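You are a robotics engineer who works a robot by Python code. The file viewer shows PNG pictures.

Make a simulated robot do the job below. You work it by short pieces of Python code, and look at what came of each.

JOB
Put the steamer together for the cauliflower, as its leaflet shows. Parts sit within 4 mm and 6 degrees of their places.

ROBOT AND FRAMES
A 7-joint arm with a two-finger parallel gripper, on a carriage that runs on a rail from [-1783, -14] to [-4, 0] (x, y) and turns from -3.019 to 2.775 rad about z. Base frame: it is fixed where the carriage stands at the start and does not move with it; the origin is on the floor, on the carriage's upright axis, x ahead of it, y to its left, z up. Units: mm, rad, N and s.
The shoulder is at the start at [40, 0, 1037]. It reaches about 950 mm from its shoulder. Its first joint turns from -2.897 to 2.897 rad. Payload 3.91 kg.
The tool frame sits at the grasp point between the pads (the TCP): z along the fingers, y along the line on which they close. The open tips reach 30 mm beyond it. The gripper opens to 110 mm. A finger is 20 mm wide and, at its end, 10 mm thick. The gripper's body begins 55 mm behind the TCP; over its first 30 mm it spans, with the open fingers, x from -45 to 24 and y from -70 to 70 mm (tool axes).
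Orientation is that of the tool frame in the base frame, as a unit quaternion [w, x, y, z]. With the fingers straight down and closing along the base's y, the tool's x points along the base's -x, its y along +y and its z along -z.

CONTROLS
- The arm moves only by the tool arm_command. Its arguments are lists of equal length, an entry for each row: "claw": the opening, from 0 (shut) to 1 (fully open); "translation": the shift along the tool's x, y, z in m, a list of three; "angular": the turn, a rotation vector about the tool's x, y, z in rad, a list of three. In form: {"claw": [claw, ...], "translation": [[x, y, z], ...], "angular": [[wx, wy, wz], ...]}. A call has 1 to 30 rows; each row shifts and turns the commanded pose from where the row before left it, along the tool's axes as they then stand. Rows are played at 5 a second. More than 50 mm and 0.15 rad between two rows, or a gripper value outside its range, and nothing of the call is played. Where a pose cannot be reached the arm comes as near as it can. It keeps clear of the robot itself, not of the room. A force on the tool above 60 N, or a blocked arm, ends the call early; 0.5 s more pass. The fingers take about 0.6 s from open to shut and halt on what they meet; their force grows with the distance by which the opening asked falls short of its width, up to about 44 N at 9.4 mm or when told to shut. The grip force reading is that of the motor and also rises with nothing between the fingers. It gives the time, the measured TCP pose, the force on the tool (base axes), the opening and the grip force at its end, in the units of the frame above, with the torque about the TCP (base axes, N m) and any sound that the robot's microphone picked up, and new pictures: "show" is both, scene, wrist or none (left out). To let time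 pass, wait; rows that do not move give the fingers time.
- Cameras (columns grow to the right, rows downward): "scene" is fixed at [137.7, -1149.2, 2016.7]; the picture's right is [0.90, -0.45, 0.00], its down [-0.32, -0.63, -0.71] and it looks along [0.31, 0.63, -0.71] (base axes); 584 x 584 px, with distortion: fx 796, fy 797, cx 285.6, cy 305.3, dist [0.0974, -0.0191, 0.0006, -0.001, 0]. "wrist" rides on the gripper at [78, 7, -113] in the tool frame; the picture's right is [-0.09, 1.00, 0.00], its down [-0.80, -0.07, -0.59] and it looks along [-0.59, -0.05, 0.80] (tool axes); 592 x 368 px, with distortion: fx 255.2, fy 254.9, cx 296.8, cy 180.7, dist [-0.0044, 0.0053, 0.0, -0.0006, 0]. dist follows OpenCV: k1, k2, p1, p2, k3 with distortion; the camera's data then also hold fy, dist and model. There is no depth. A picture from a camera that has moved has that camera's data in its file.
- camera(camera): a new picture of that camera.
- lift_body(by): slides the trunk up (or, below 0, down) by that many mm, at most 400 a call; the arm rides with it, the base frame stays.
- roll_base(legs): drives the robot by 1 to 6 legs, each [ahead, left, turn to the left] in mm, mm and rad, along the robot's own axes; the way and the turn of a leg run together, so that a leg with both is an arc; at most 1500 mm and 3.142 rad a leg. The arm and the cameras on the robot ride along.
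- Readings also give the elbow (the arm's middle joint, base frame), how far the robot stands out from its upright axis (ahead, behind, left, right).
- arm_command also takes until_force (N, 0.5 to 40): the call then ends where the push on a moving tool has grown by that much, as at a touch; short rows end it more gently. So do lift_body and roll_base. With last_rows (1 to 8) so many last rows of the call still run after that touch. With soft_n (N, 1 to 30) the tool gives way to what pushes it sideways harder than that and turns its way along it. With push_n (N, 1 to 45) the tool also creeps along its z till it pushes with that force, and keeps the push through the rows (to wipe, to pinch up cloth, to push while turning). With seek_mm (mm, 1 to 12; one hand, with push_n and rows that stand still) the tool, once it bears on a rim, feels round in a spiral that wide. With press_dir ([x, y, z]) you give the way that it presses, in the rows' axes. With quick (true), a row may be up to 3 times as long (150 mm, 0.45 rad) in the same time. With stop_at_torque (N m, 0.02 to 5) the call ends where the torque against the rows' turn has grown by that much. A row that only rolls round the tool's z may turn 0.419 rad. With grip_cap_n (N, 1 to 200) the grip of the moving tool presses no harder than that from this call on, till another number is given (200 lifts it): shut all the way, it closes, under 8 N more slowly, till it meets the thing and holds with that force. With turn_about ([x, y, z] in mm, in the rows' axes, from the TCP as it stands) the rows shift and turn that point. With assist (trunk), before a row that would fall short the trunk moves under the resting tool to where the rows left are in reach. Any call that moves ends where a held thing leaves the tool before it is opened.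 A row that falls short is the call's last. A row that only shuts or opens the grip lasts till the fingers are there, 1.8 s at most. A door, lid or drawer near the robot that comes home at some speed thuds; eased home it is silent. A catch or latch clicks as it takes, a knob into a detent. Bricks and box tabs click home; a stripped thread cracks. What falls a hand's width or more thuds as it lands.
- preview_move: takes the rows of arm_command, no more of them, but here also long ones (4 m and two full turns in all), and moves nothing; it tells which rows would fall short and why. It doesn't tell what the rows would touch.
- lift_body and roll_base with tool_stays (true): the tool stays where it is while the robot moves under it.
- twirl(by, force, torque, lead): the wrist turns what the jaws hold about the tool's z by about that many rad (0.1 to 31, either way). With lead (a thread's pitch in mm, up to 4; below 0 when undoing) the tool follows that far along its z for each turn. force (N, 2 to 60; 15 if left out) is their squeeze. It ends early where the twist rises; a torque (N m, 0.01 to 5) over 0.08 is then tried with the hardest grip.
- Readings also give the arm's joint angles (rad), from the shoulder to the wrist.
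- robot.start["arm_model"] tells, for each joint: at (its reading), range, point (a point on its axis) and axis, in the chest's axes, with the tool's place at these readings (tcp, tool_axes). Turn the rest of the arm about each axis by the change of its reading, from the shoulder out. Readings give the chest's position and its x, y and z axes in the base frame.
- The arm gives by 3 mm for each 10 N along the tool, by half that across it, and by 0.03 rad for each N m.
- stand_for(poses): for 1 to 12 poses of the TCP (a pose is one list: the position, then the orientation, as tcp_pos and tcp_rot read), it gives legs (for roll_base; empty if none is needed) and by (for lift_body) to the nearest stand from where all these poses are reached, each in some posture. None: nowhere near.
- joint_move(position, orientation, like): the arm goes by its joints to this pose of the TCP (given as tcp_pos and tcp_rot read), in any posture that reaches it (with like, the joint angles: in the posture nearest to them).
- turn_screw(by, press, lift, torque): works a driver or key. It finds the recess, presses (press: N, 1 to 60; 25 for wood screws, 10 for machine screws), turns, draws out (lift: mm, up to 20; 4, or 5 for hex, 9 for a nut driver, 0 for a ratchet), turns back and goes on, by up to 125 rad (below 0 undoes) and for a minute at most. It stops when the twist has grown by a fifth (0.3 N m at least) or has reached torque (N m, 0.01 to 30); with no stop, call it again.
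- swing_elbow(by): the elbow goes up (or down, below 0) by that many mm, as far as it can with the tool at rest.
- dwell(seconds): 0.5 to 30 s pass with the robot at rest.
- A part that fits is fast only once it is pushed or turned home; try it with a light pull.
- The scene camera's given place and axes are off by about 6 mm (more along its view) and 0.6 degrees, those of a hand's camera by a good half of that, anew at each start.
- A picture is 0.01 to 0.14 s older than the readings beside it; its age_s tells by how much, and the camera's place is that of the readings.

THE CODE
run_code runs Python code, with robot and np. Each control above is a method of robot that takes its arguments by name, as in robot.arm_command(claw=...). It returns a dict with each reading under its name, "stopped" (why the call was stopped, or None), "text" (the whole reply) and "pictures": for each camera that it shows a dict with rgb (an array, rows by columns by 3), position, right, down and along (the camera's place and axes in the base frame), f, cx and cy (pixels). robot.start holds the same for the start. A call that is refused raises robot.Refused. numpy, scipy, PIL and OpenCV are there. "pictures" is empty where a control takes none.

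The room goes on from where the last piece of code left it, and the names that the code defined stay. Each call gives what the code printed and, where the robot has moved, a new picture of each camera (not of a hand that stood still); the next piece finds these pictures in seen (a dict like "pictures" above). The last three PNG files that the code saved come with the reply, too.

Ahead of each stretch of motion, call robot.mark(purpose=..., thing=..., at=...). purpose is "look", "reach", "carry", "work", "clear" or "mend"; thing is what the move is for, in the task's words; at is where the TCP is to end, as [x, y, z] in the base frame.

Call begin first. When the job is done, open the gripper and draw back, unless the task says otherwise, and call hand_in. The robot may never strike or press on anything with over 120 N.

Request:
begin()

```text
The code runs in /workdir/runs/start0.
clock: 0.0
tcp_pos: [307.4, -456.2, 1131.5]
tcp_rot: [0.0, 0.001, 1.0, 0.0]
contact_force: [0.1, 0.7, 0.2]
moment: [-0.03, 0.0, 0.02]
finger_gap: 110.1
grip_force: 0.3
joint angles: [0.744, 0.384, -0.41, 1.431, 0.154, 1.358, -1.159]
elbow: [156.3, -127.8, 1376.9]
trunk travel left (down, up): [-482.0, 108.0]
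robot x, y, heading: [-1.2, -1.6, 0.003]
stands out: [359.0, 1994.0, 243.0, 527.0]
chest position: [0.2, 0.2, 1037.8]
chest axes: [[1.0, 0.0, 0.0], [0.0, 1.0, 0.0], [0.0, 0.0, 1.0]]
at 0 s; pictures: scene, wrist
```

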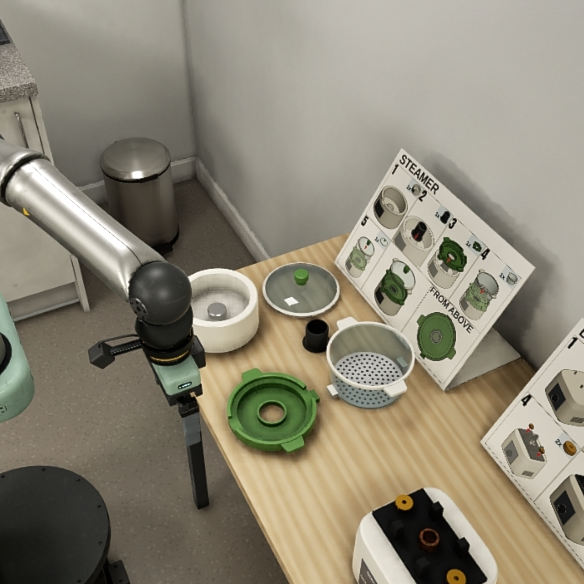

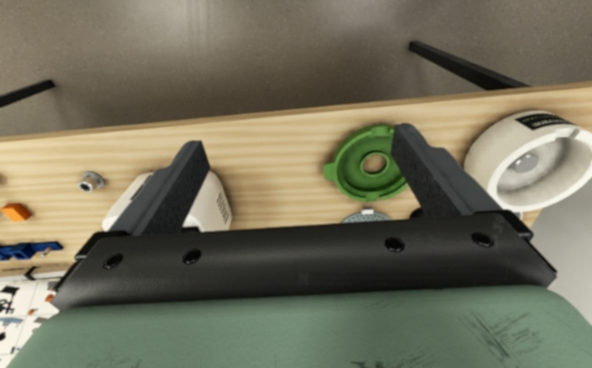

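```python
from PIL import Image
import cv2, json
s=robot.start
print({k:v for k,v in s.items() if k not in('pictures',)})
for c,p in s['pictures'].items():
    print(c,{k:v for k,v in p.items() if k!='rgb'})
sc=s['pictures']['scene']['rgb']
def crop(rgb,x0,y0,x1,y1,z,name):
    im=Image.fromarray(rgb).crop((x0,y0,x1,y1)).resize(((x1-x0)*z,(y1-y0)*z),Image.LANCZOS); im.save(name)
crop(sc,325,140,545,400,5,'a.png')
crop(sc,175,245,425,465,5,'b.png')
crop(s['pictures']['wrist']['rgb'],300,80,592,250,4,'c.png')
```

```text
{'stopped': None, 'text': 'clock: 0.0\ntcp_pos: [307.4, -456.2, 1131.5]\ntcp_rot: [0.0, 0.001, 1.0, 0.0]\ncontact_force: [0.1, 0.7, 0.2]\nmoment: [-0.03, 0.0, 0.02]\nfinger_gap: 110.1\ngrip_force: 0.3\njoint angles: [0.744, 0.384, -0.41, 1.431, 0.154, 1.358, -1.159]\nelbow: [156.3, -127.8, 1376.9]\ntrunk travel left (down, up): [-482.0, 108.0]\nrobot x, y, heading: [-1.2, -1.6, 0.003]\nstands out: [359.0, 1994.0, 243.0, 527.0]\nchest position: [0.2, 0.2, 1037.8]\nchest axes: [[1.0, 0.0, 0.0], [0.0, 1.0, 0.0], [0.0, 0.0, 1.0]]', 'clock': 0.0, 'tcp_pos': [307.4, -456.2, 1131.5], 'tcp_rot': [0.0, 0.001, 1.0, 0.0], 'contact_force': [0.1, 0.7, 0.2], 'moment': [-0.03, 0.0, 0.02], 'finger_gap': 110.1, 'grip_force': 0.3, 'joint angles': [0.744, 0.384, -0.41, 1.431, 0.154, 1.358, -1.159], 'elbow': [156.3, -127.8, 1376.9], 'trunk travel left (down, up)': [-482.0, 108.0], 'robot x, y, heading': [-1.2, -1.6, 0.003], 'stands out': [359.0, 1994.0, 243.0, 527.0], 'chest position': [0.2, 0.2, 1037.8], 'chest axes': [[1.0, 0.0, 0.0], [0.0, 1.0, 0.0], [0.0, 0.0, 1.0]], 'arm_model': {'at': [0.74351, 0.38432, -0.40945, 1.4303, 0.15307, 1.35839, -1.15838], 'range': [[-2.86234, 2.86234], [-1.46608, 2.05949], [-2.56563, 2.56563], [0.03491, 2.56563], [-2.86234, 2.86234], [-2.00713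, 2.00713], [-3.00197, 3.00197]], 'point': [[40.0, 0.0, -160.0], [40.0, 0.0, 0.0], [71.5, -28.9, 105.7], [158.3, -129.3, 339.3], [211.9, -237.3, 351.5], [307.8, -456.6, 299.9], [307.8, -456.6, 229.9]], 'axis': [[0.0, 0.0, -1.0], [0.6769, 0.7361, 0.0], [0.2759, -0.2538, 0.9271], [0.8926, 0.4254, -0.1492], [0.3917, -0.8957, -0.2108], [0.9162, 0.4007, -0.0002], [-0.0002, -0.0001, -1.0]], 'slides': [False, False, False, False, False, False, False], 'tcp': [307.7, -456.6, 94.9], 'tool_axes': [[-1.0, 0.0002, 0.0002], [0.0002, 1.0, -0.0001], [-0.0002, -0.0001, -1.0]]}}
scene {'position': array([  137.7, -1149.2,  2016.7]), 'right': array([ 0.8953, -0.4455,  0.    ]), 'down': array([-0.3152, -0.6335, -0.7066]), 'along': array([ 0.3148,  0.6326, -0.7076]), 'f': 796.0, 'cx': 285.6, 'cy': 305.3, 'fy': 797.0, 'dist': array([ 0.0974, -0.0191,  0.0006, -0.001 ,  0.    ]), 'model': 'radial', 'age_s': 0.096}
wrist {'position': array([ 231.1, -451.3, 1244.8]), 'right': array([0.0889, 0.996 , 0.0021]), 'down': array([ 0.8018, -0.0728,  0.5932]), 'along': array([ 0.591 , -0.0511, -0.805 ]), 'f': 255.2, 'cx': 296.8, 'cy': 180.7, 'fy': 254.9, 'dist': array([-0.0044,  0.0053,  0.    , -0.0006,  0.    ]), 'model': 'radial', 'age_s': 0.079}
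at 0 s; pictures: a.png, b.png, c.png
```

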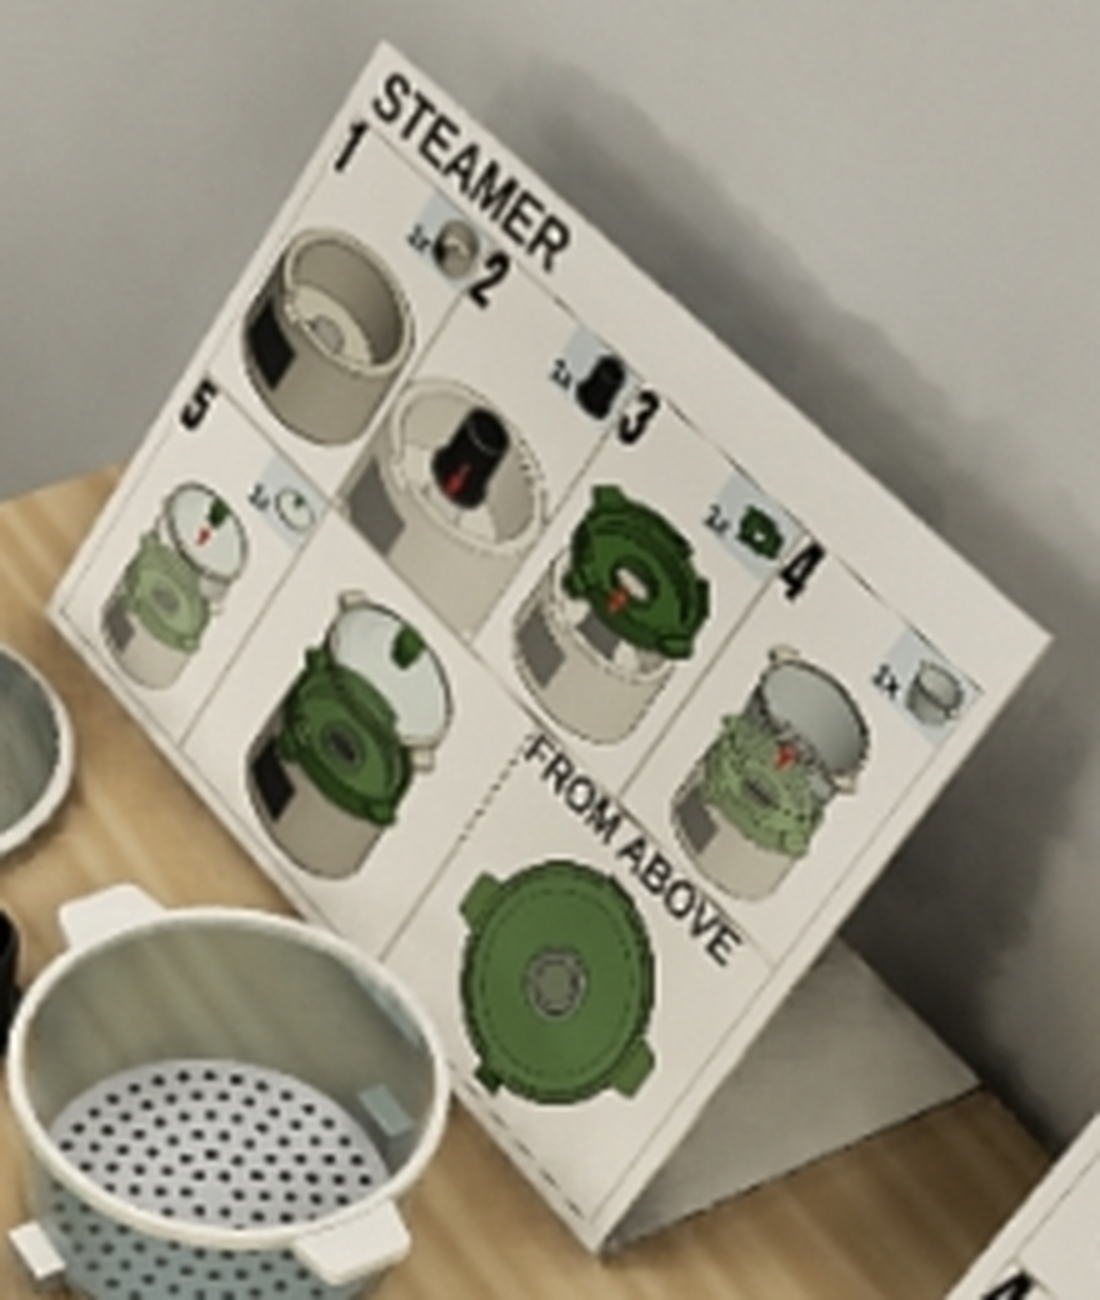

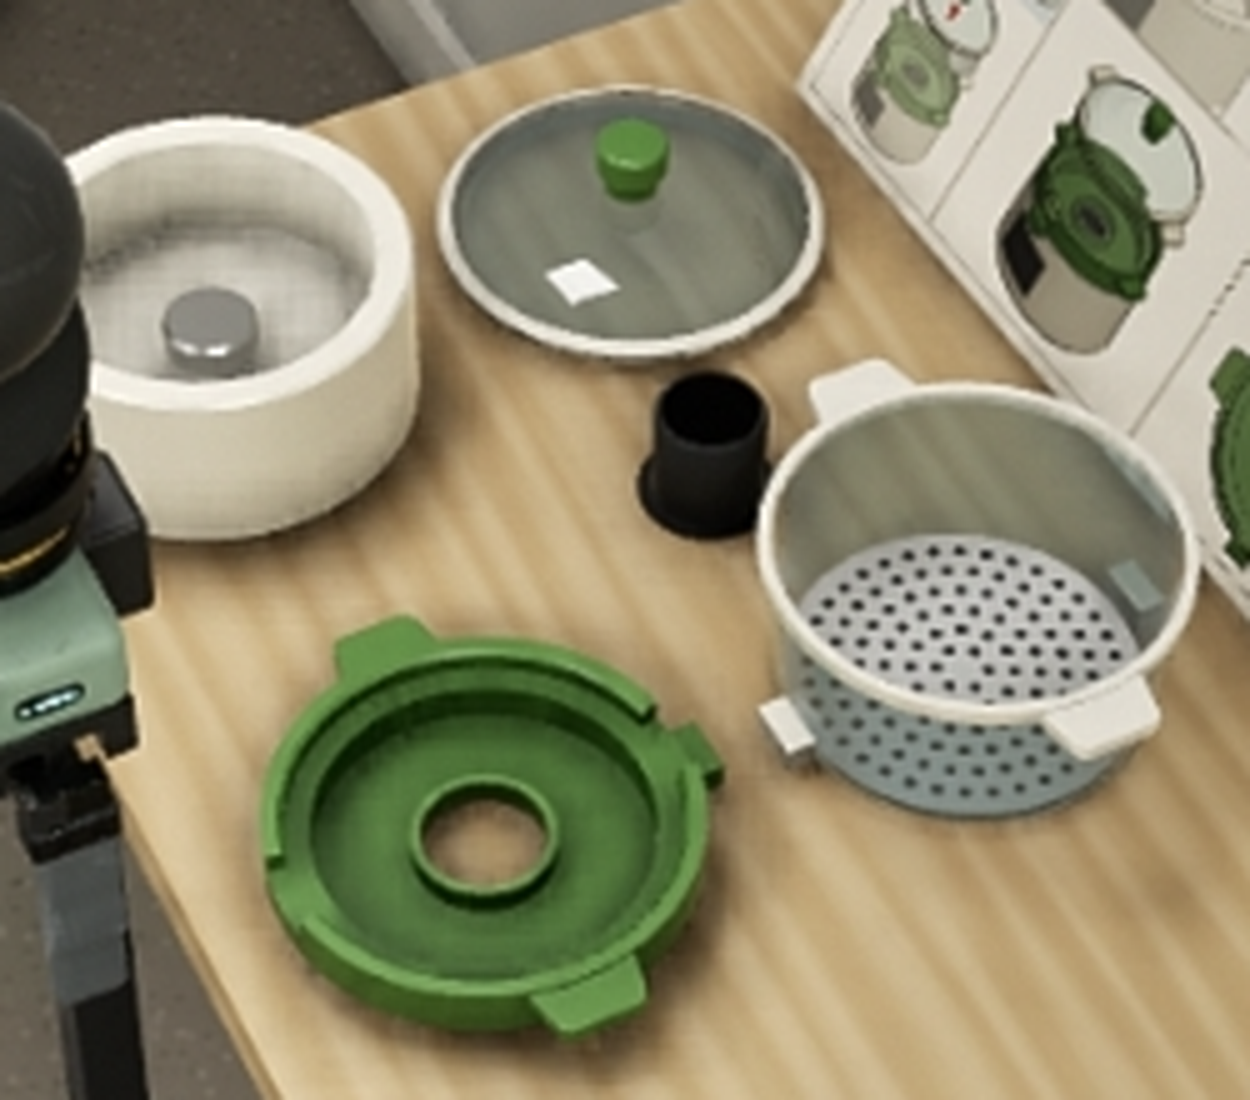

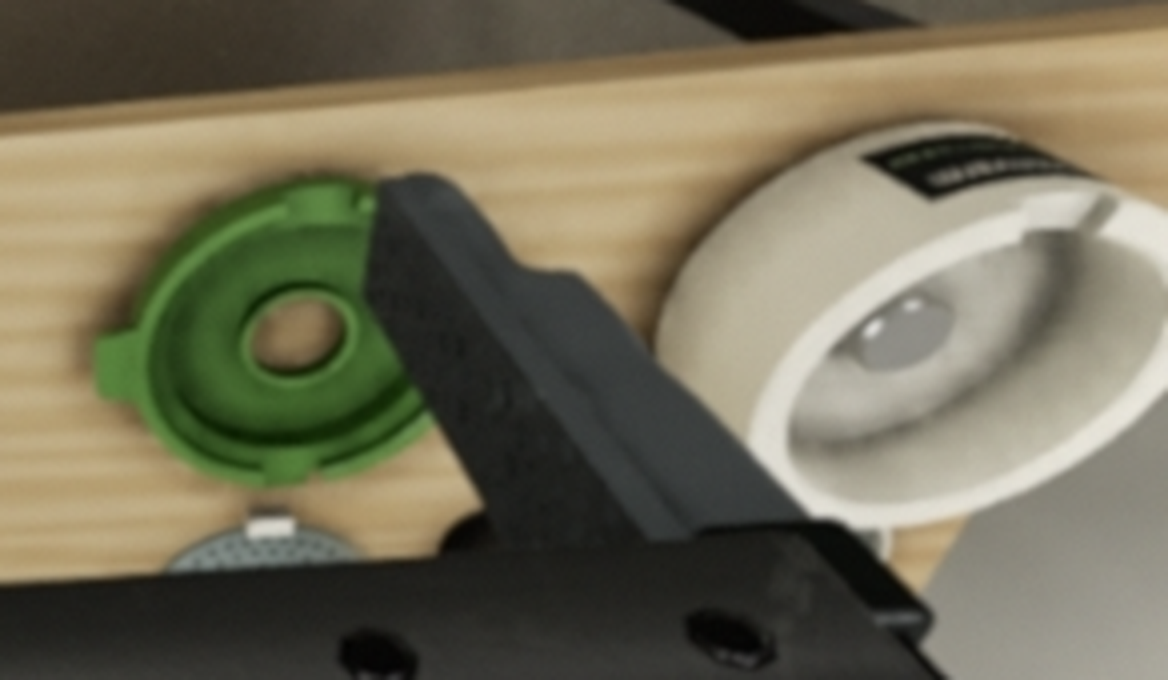

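```python
from scipy.spatial.transform import Rotation as Ro
from scipy.optimize import least_squares
def avg(cam,n=6):
    ps=[robot.camera(camera=cam)['pictures'][cam] for _ in range(n)]
    p=dict(ps[-1]); p['rgb']=np.mean([q['rgb'].astype(float) for q in ps],0).round().astype(np.uint8); return p
def Kd(p): return np.array([[p['f'],0,p['cx']],[0,p['fy'],p['cy']],[0,0,1.]]),np.array(p['dist'],float)
def Rc(p): return np.array([p['right'],p['down'],p['along']],float)
def ray(p,uv):
    K,d=Kd(p); n=cv2.undistortPoints(np.array(uv,float).reshape(-1,1,2),K,d).reshape(-1,2)
    r=np.c_[n,np.ones(len(n))]@Rc(p); return r/np.linalg.norm(r,axis=1)[:,None]
def onz(p,uv,z):
    r=ray(p,uv); o=np.array(p['position']); return o+r*((z-o[2])/r[:,2])[:,None]
def proj(p,P):
    K,d=Kd(p); X=(np.array(P,float).reshape(-1,3)-p['position'])@Rc(p).T
    return cv2.projectPoints(X,np.zeros(3),np.zeros(3),K,d)[0].reshape(-1,2)
def tri(*obs):
    A=np.zeros((3,3));b=np.zeros(3);L=[]
    for p,uv in obs:
        r=ray(p,uv)[0];M=np.eye(3)-np.outer(r,r);A+=M;b+=M@p['position'];L.append((M,p['position']))
    X=np.linalg.solve(A,b);return X,[round(float(np.linalg.norm(M@(X-o))),1) for M,o in L]
np.set_printoptions(precision=2,suppress=True)
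S0=avg('scene',8);W0=avg('wrist',8)
def uc(x,y,x0,y0,z): return (x0+(x+.5)/z-.5,y0+(y+.5)/z-.5)
src=np.float32([uc(383,38,325,140,5),uc(1053,637,325,140,5),uc(597,1255,325,140,5),uc(45,612,325,140,5)])
H=cv2.getPerspectiveTransform(src,np.float32([[0,0],[1400,0],[1400,1000],[0,1000]]))
Image.fromarray(cv2.warpPerspective(S0['rgb'],H,(1400,1000),flags=cv2.INTER_LANCZOS4)).save('a.png')
print(tri((S0,uc(485,835,175,245,5)),(W0,uc(300,336,300,80,4))))
print(tri((S0,uc(210,322,175,245,5)),(W0,uc(905,335,300,80,4))))
print(tri((S0,uc(787,724,175,245,5)),(W0,uc(271,526,300,80,4))))
crop(S0['rgb'],220,360,330,460,10,'b.png')
crop(S0['rgb'],295,305,425,420,9,'c.png')
```

```text
(array([ 521.05, -318.15,  815.07]), [2.6, 2.6])
(array([528.89, -40.78, 837.36]), [0.1, 0.1])
(array([ 647.74, -323.76,  817.63]), [2.2, 2.2])
at 0 s; pictures: a.png, b.png, c.png
```

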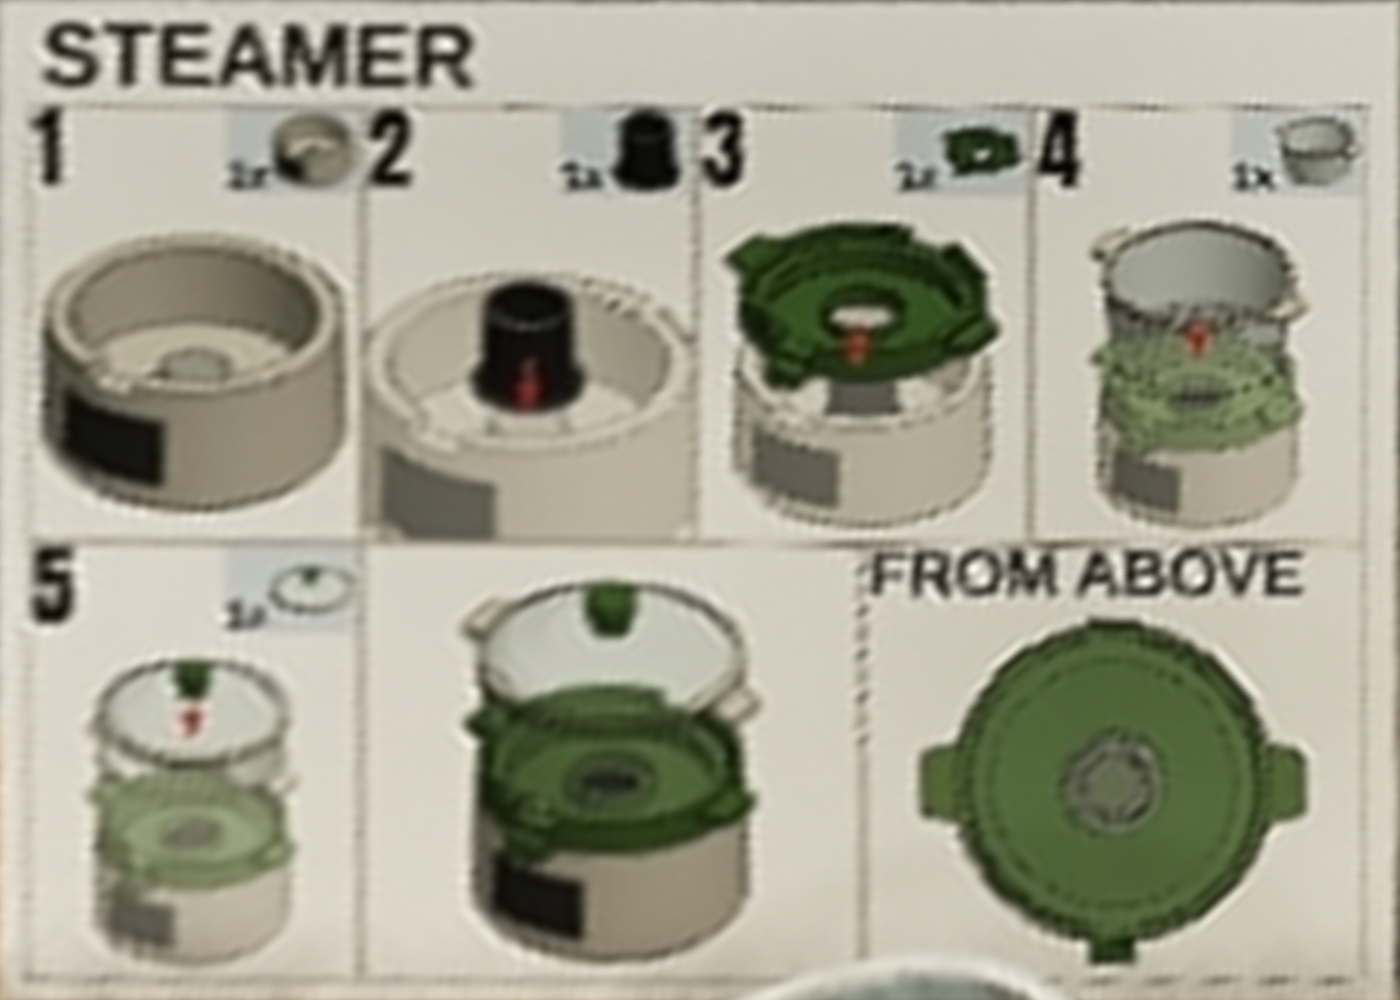

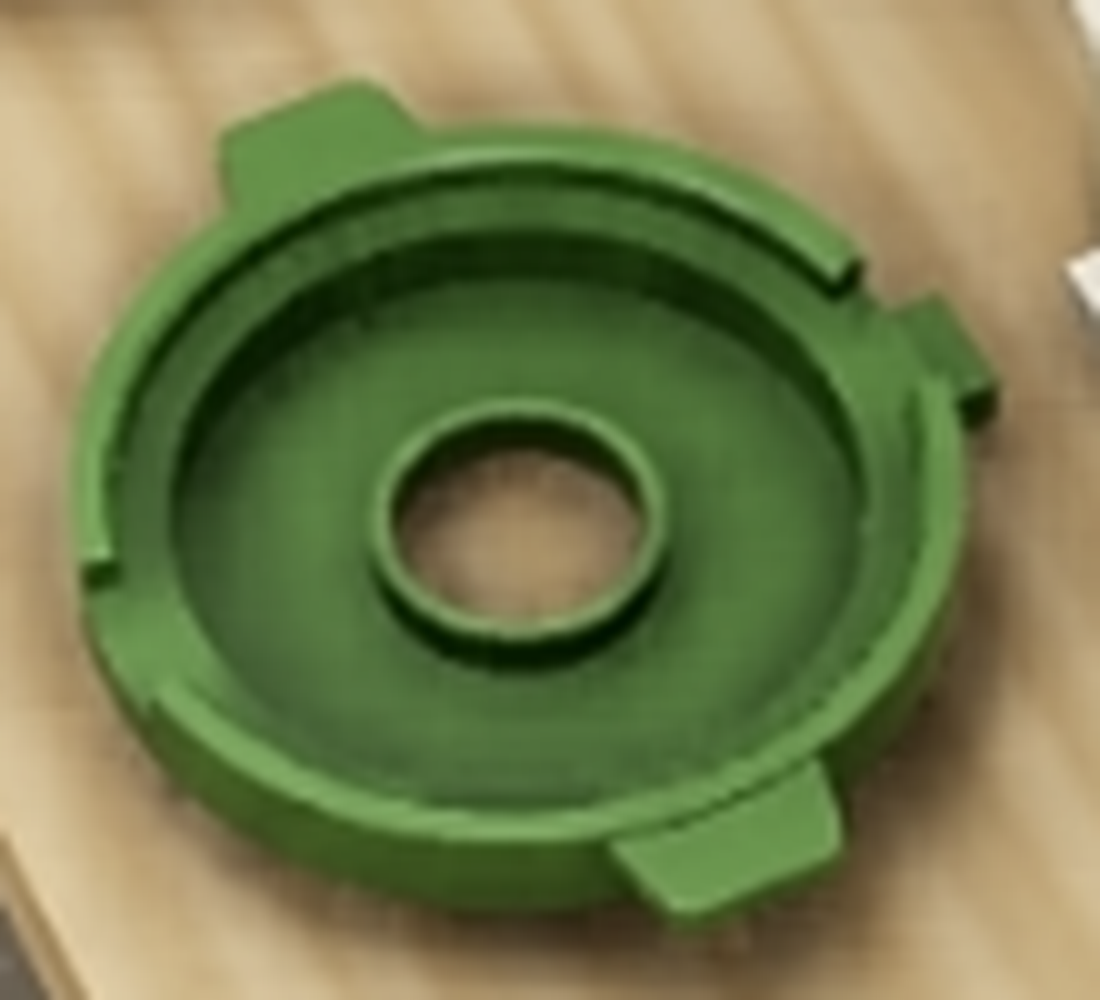

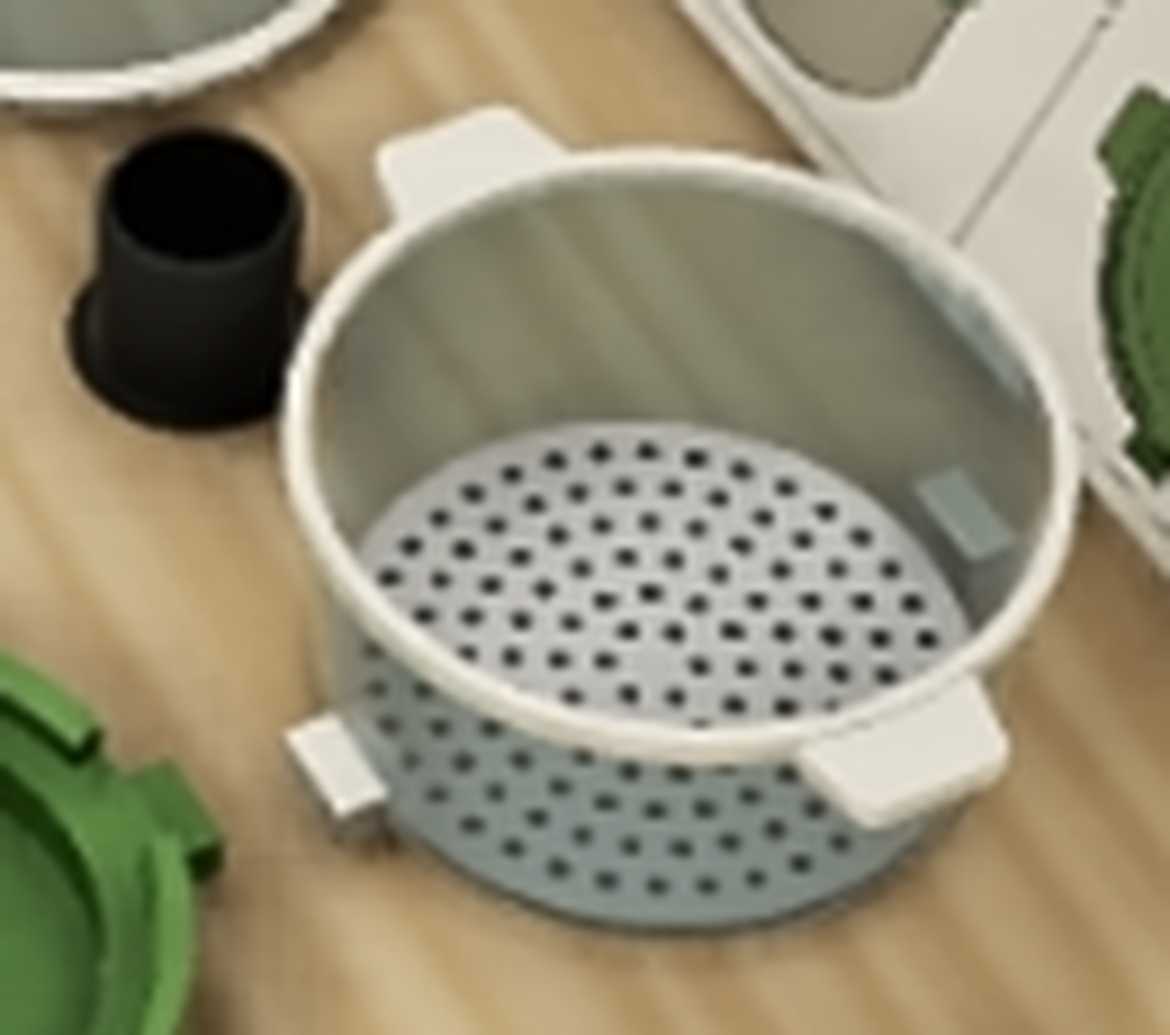

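```python
def U(pts,x0,y0,z): return np.array([uc(x,y,x0,y0,z) for x,y in pts])
def fitc(obs,z=None,z0=850):
    def res(v):
        zz=v[3] if z is None else z
        return np.concatenate([np.linalg.norm(onz(p,uv,zz)[:,:2]-v[:2],axis=1)-v[2] for p,uv in obs])
    P=onz(obs[0][0],obs[0][1],z0 if z is None else z)
    v0=[*P[:,:2].mean(0),50]+([z0] if z is None else [])
    r=least_squares(res,v0);return r.x,float(np.std(r.fun))
bs=U([(215,116),(300,130),(370,175),(412,250),(385,330),(300,385),(200,408),(110,398),(100,140)],175,245,5)
bw=U([(750,450),(770,385),(850,300),(950,235),(1150,200),(880,527),(790,500),(1000,490),(1100,430)],300,80,4)
print('base rim',fitc([(S0,bs),(W0,bw)]))
for z in (780,790,800,810):
    print(z,onz(S0,U([(130,810),(280,1095)],175,245,5),z),onz(W0,U([(0,135),(600,80),(1160,28)],300,80,4),z))
ts=U([(520,398),(668,520),(520,645),(372,520),(415,432),(625,432),(625,607),(415,607)],220,360,10)
tw=U([(240,345),(305,284),(360,325),(290,387)],300,80,4)
print('tray collar',fitc([(S0,ts),(W0,tw)]))
to=U([(520,125),(750,178),(965,500),(900,685),(520,842),(250,770),(75,480),(160,280)],220,360,10)
for z in (820,830): print('tray rim',z,fitc([(S0,to)],z))
bo=U([(640,147),(900,210),(1085,470),(1020,635),(700,755),(420,680),(283,430),(350,270)],295,305,9)
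bb=U([(630,420),(450,470),(850,485),(680,928),(500,890),(850,888),(400,815)],295,305,9)
for z in (880,890,900): print('basket rim',z,fitc([(S0,bo)],z))
for z in (795,800,805): print('basket bot',z,fitc([(S0,bb)],z))
st=U([(200,127),(303,200),(200,272),(100,200)],295,305,9)
sb=U([(67,330),(200,430),(100,392),(270,412),(85,288),(305,292)],295,305,9)
for z in (840,850,860): print('sleeve top',z,fitc([(S0,st)],z))
for z in (795,800): print('sleeve bot',z,fitc([(S0,sb)],z))
lo=U([(630,84),(825,220),(630,358),(436,220),(495,125),(770,125),(770,315),(495,315)],175,245,5)
for z in (800,805,810): print('lid',z,fitc([(S0,lo)],z))
kn=U([(632,118),(669,145),(632,172),(596,145)],175,245,5)
for z in (840,850,860): print('knob',z,fitc([(S0,kn)],z))
```

```text
base rim (array([528.07, -41.16,  85.39, 875.11]), 1.9856694663705248)
780 [[ 416.3  -218.72  780.  ]
 [ 416.41 -363.95  780.  ]] [[ 414.83 -461.35  780.  ]
 [ 413.19 -184.52  780.  ]
 [ 412.24   56.66  780.  ]]
790 [[ 414.04 -226.24  790.  ]
 [ 414.16 -370.3   790.  ]] [[ 410.88 -461.13  790.  ]
 [ 409.27 -190.26  790.  ]
 [ 408.34   45.73  790.  ]]
800 [[ 411.79 -233.77  800.  ]
 [ 411.91 -376.65  800.  ]] [[ 406.93 -460.92  800.  ]
 [ 405.35 -196.    800.  ]
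 [ 404.44   34.8   800.  ]]
810 [[ 409.54 -241.29  810.  ]
 [ 409.65 -383.    810.  ]] [[ 402.97 -460.7   810.  ]
 [ 401.44 -201.74  810.  ]
 [ 400.54   23.87  810.  ]]
tray collar (array([ 520.96, -318.04,   28.96,  817.34]), 2.2264003408855184)
tray rim 820 (array([ 527.06, -308.83,   84.02]), 0.6860407039732275)
tray rim 830 (array([ 523.8 , -315.85,   83.31]), 0.6803079329865455)
basket rim 880 (array([ 729.56, -320.62,   84.95]), 1.1523155218790573)
basket rim 890 (array([ 724.36, -327.91,   84.2 ]), 1.1421781459497453)
basket rim 900 (array([ 719.15, -335.2 ,   83.45]), 1.1320407700205097)
basket bot 795 (array([ 734.86, -313.  ,   71.72]), 0.4827364121061001)
basket bot 800 (array([ 732.42, -316.42,   71.42]), 0.48076073717731643)
basket bot 805 (array([ 729.97, -319.84,   71.13]), 0.4787850622484769)
sleeve top 840 (array([ 690.98, -180.5 ,   22.74]), 0.2035593419637906)
sleeve top 850 (array([ 686.27, -188.73,   22.54]), 0.20182942489096956)
sleeve top 860 (array([ 681.57, -196.96,   22.35]), 0.20009950781805413)
sleeve bot 795 (array([ 690.65, -180.64,   29.07]), 0.3299816500250342)
sleeve bot 800 (array([ 688.38, -184.6 ,   28.96]), 0.3286311480605091)
lid 800 (array([733.58, -27.55,  86.11]), 0.8509140092927822)
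lid 805 (array([731.14, -32.16,  85.75]), 0.8474171982082868)
lid 810 (array([728.69, -36.77,  85.4 ]), 0.8439203871238311)
knob 840 (array([734.79, -24.99,  16.57]), 0.6923241419950014)
knob 850 (array([729.72, -34.55,  16.43]), 0.6864405340915901)
knob 860 (array([724.64, -44.1 ,  16.29]), 0.6805569261881277)
at 0 s; pictures: none, as the robot has not moved
```

```python
from scipy.spatial.transform import Slerp
from scipy.interpolate import PchipInterpolator
last=robot.start
def q2R(q): return Ro.from_quat([q[1],q[2],q[3],q[0]])
def R2q(R): x,y,z,w=R.as_quat(); return [float(w),float(x),float(y),float(z)]
RD=Ro.from_matrix(np.diag([-1.,1,-1]))
def yawR(d): return Ro.from_euler('z',d,degrees=True)*RD
def pose(): return np.array(last['tcp_pos'],float),q2R(last['tcp_rot'])
p0,R0=pose()
CAMp=R0.inv().apply(W0['position']-p0); CAMR=Rc(W0)@R0.as_matrix()
def camat(p,R):
    c=dict(W0); c['position']=np.array(p)+R.apply(CAMp); M=CAMR@R.as_matrix().T
    c['right'],c['down'],c['along']=M; return c
def circ(x,y,r,z,n=72):
    a=np.linspace(0,2*np.pi,n);return np.c_[x+r*np.cos(a),y+r*np.sin(a),np.full(n,z)]
def over(p,curves,name,box=None,z=2,dots=True):
    h,w=p['rgb'].shape[:2]; x0,y0,x1,y1=box or (0,0,w,h)
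    im=np.array(Image.fromarray(p['rgb']).crop((x0,y0,x1,y1)).resize(((x1-x0)*z,(y1-y0)*z),Image.LANCZOS))
    cols=[(255,0,0),(0,0,255),(255,0,255),(0,255,255),(255,255,0),(255,128,0)]
    for i,c in enumerate(curves):
        uv=(proj(p,c)-[x0,y0]+.5)*z-.5
        for u in uv:
            if abs(u).max()<1e4: cv2.circle(im,(int(round(u[0])),int(round(u[1]))),1 if z<4 else 2,cols[i%6],-1)
    Image.fromarray(im).save(name)
claw_now=1.0
def plan(wps,v=42,w=0.13,blend=25,ramp=3):
    # wps: list of (pos,R,claw or None); corners are rounded, speed eased at both ends
    p,R=pose(); P=[p];Rs=[R];C=[claw_now]
    for a in wps:
        P.append(np.array(a[0],float));Rs.append(a[1] if a[1] is not None else Rs[-1]);C.append(a[2] if len(a)>2 and a[2] is not None else C[-1])
    P=np.array(P)
    seg=[max(np.linalg.norm(P[i+1]-P[i])/v,(Rs[i].inv()*Rs[i+1]).magnitude()/w,1e-3) for i in range(len(P)-1)]
    T=np.r_[0,np.cumsum(seg)];sl=Slerp(T,Ro.concatenate(Rs))
    def pos(t):
        for i in range(1,len(P)-1):
            b=min(blend/v,seg[i-1]/2,seg[i]/2)
            if abs(t-T[i])<b:
                A=P[i]-(P[i]-P[i-1])*b/seg[i-1];B=P[i]+(P[i+1]-P[i])*b/seg[i];u=(t-T[i]+b)/(2*b)
                return (1-u)**2*A+2*u*(1-u)*P[i]+u*u*B
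        return np.array([np.interp(t,T,P[:,k]) for k in range(3)])
    n=1
    while True:
        sp=np.array([min(1,(i+1)/ramp,(n-i)/ramp) for i in range(n)])
        if sp.sum()>=T[-1]:break
        n+=1
    ts=np.clip(np.cumsum(sp)/sp.sum()*T[-1],0,T[-1])
    rows=dict(claw=[],translation=[],angular=[])
    for t in ts:
        q=pos(t);Q=sl(t)
        rows['translation'].append((R.inv().apply(q-p)/1000).tolist());rows['angular'].append((R.inv()*Q).as_rotvec().tolist());rows['claw'].append(float(np.interp(t,T,C)))
        p,R=q,Q
    return rows
def rep(r):
    R=q2R(r['tcp_rot']);e=(R*RD.inv()).as_euler('zyx',degrees=True)
    print('t',r['clock'],'pos',r['tcp_pos'],'yaw,ry,rx',e,'F',r['contact_force'],'M',r['moment'],'gap',r['finger_gap'],r['grip_force'],'stop',r['stopped'],'q',r['joint angles'])
    known=('clock','tcp_','contact_force','moment','finger_gap','grip_force','joint angles','elbow','trunk','robot x','stands out','chest')
    ex=[l for l in r['text'].split('\n') if not l.startswith(known)]
    if ex: print('   ',ex)
def run(rows,**kw):
    global last,claw_now
    n=len(rows['claw'])
    for i in range(0,n,30):
        last=robot.arm_command(**{k:v[i:i+30] for k,v in rows.items()},**kw); claw_now=rows['claw'][min(n,i+30)-1]
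        if last['stopped']:break
    rep(last);return last
def go(wps,v=42,w=0.13,blend=25,ramp=3,**kw): return run(plan(wps,v,w,blend,ramp),**kw)
def grip(c,n=1,**kw): return run(dict(claw=[c]*n,translation=[[0,0,0]]*n,angular=[[0,0,0]]*n),**kw)
objs=[circ(528,-41,85,875),circ(524,-314,84,825),circ(731,-318,85,878),circ(689,-183,22,842),circ(732,-30,86,803)]
ims=[]
for p,y in [((460,-345,1070),-10),((520,-300,1050),-15),((580,-260,1010),-30),((689,-183,910),-45)]:
    over(camat(p,yawR(y)),objs,'t.png',z=1);ims.append(np.array(Image.open('t.png')))
Image.fromarray(np.vstack([np.hstack(ims[:2]),np.hstack(ims[2:])])).save('t.png')
print(robot.preview_move(**plan([((689,-183,910),yawR(-45)),((689,-183,845),None)]))['text'])
```

```text
every row is in reach
at 0 s; pictures: scene, wrist, t.png
```

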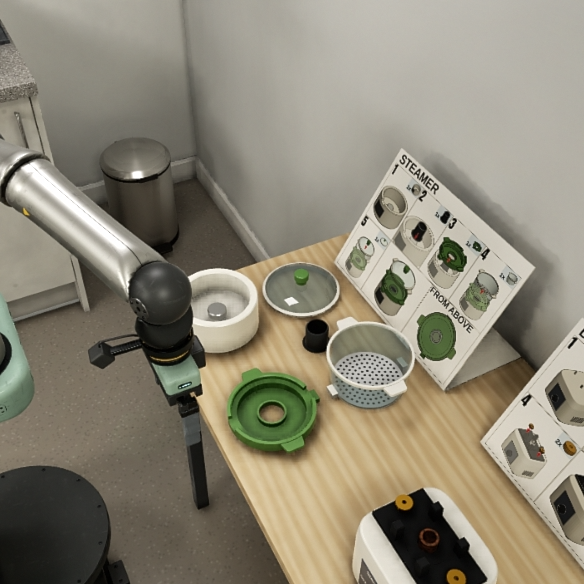

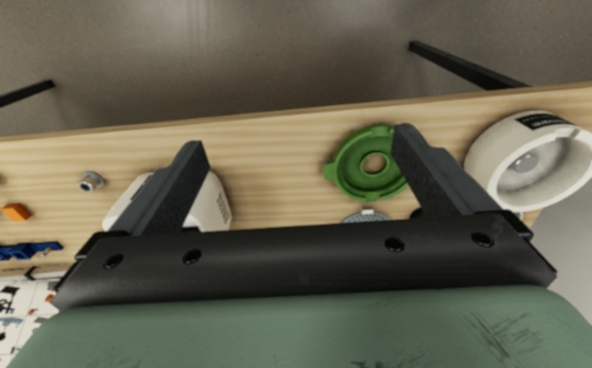

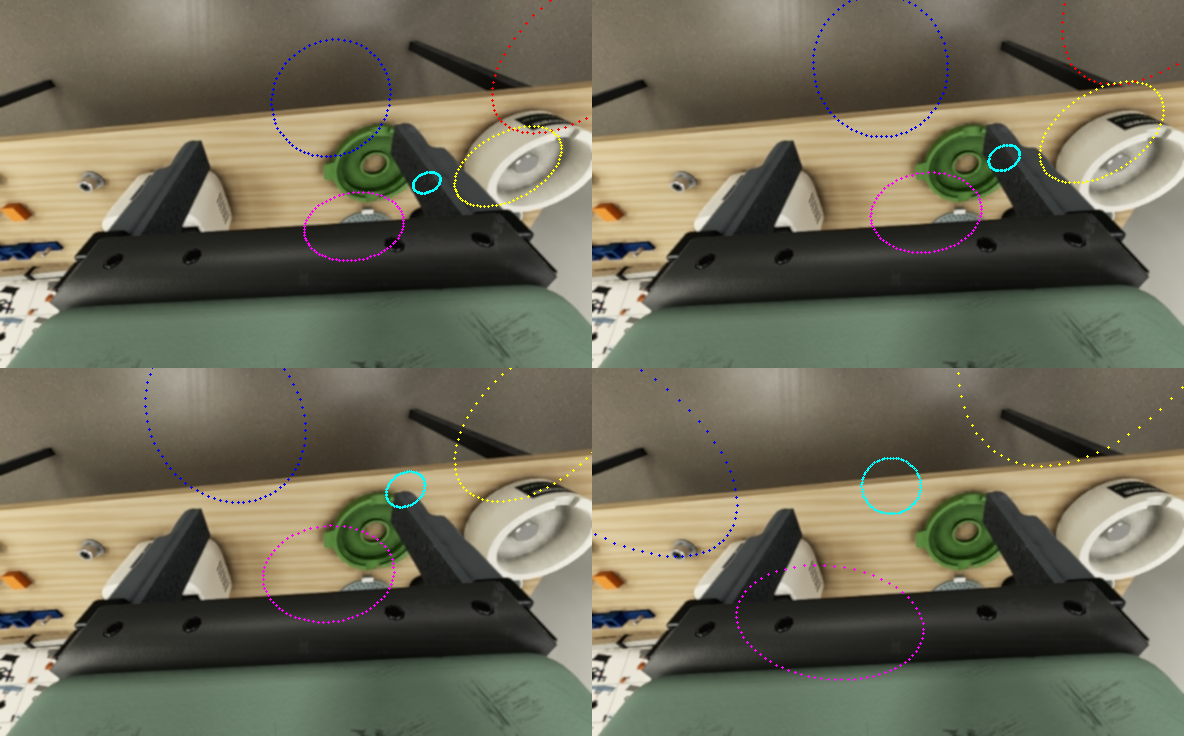

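```python
robot.mark(purpose="reach",thing="black steam sleeve",at=[689,-183,845])
go([((465,-285,1055),yawR(-2),1.0)])
S1=avg('scene');W1=avg('wrist')
over(W1,objs,'a.png',box=(180,0,592,250),z=3)
```

```text
t 2.1 pos [464.4, -286.5, 1056.0] yaw,ry,rx [-1.6   0.23  0.  ] F [0.1, -0.1, 0.8] M [0.0, -0.05, -0.02] gap 110.1 0.0 stop None q [0.367, 0.375, -0.291, 1.644, 0.112, 1.14, -0.658]
    ["joints allow a turn about the tool's z of: [4.363, -2.618]"]
at 2 s; pictures: scene, wrist, a.png
```

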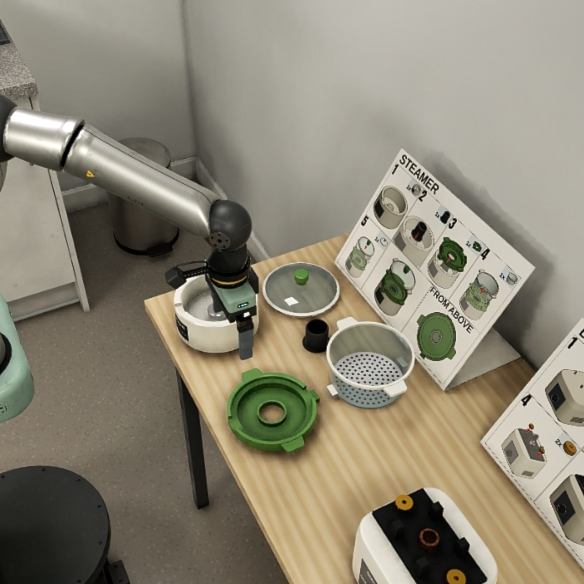

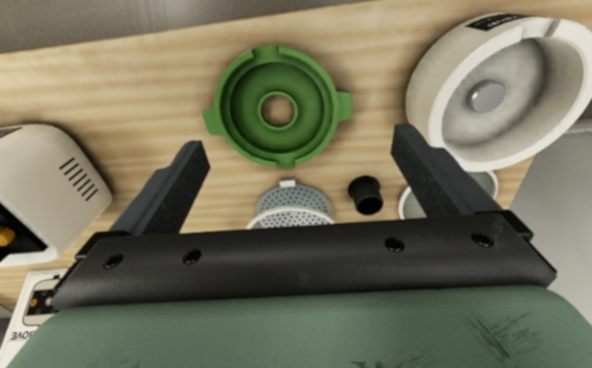

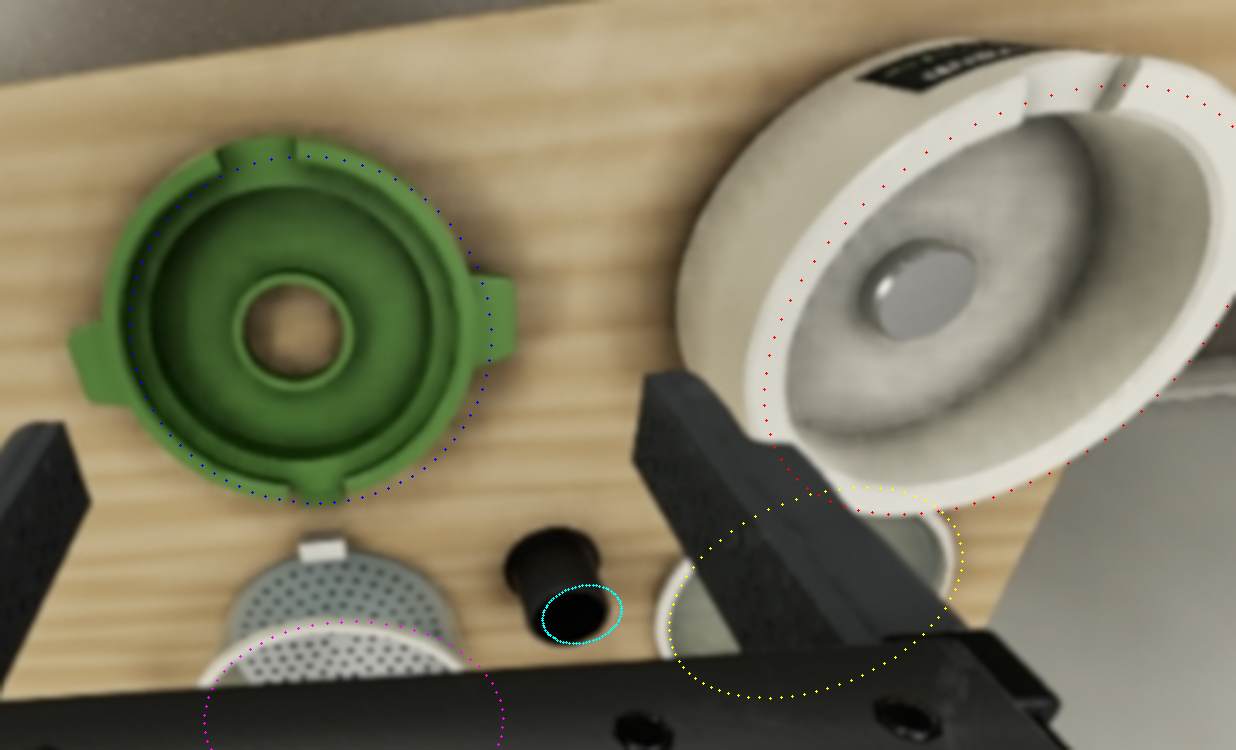

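```python
poses={'W0':(p0,R0),'W1':pose()}
go([((670,-196,950),yawR(-45),0.7),((685,-189,915),None,0.68)])
S2=avg('scene');W2=avg('wrist');poses['W2']=pose()
over(W2,objs,'a.png',box=(0,0,592,250),z=2)
crop(S2['rgb'],165,255,275,365,10,'b.png')
```

```text
t 4.5 pos [687.7, -188.4, 915.2] yaw,ry,rx [-45.28  -0.12  -0.3 ] F [0.2, 0.2, 0.2] M [-0.01, -0.03, -0.01] gap 73.7 0.1 stop None q [0.12, 0.963, -0.335, 1.045, 0.295, 1.173, 0.358]
    ["joints allow a turn about the tool's z of: [2.967, -3.84]"]
at 5 s; pictures: scene, wrist, a.png, b.png
```

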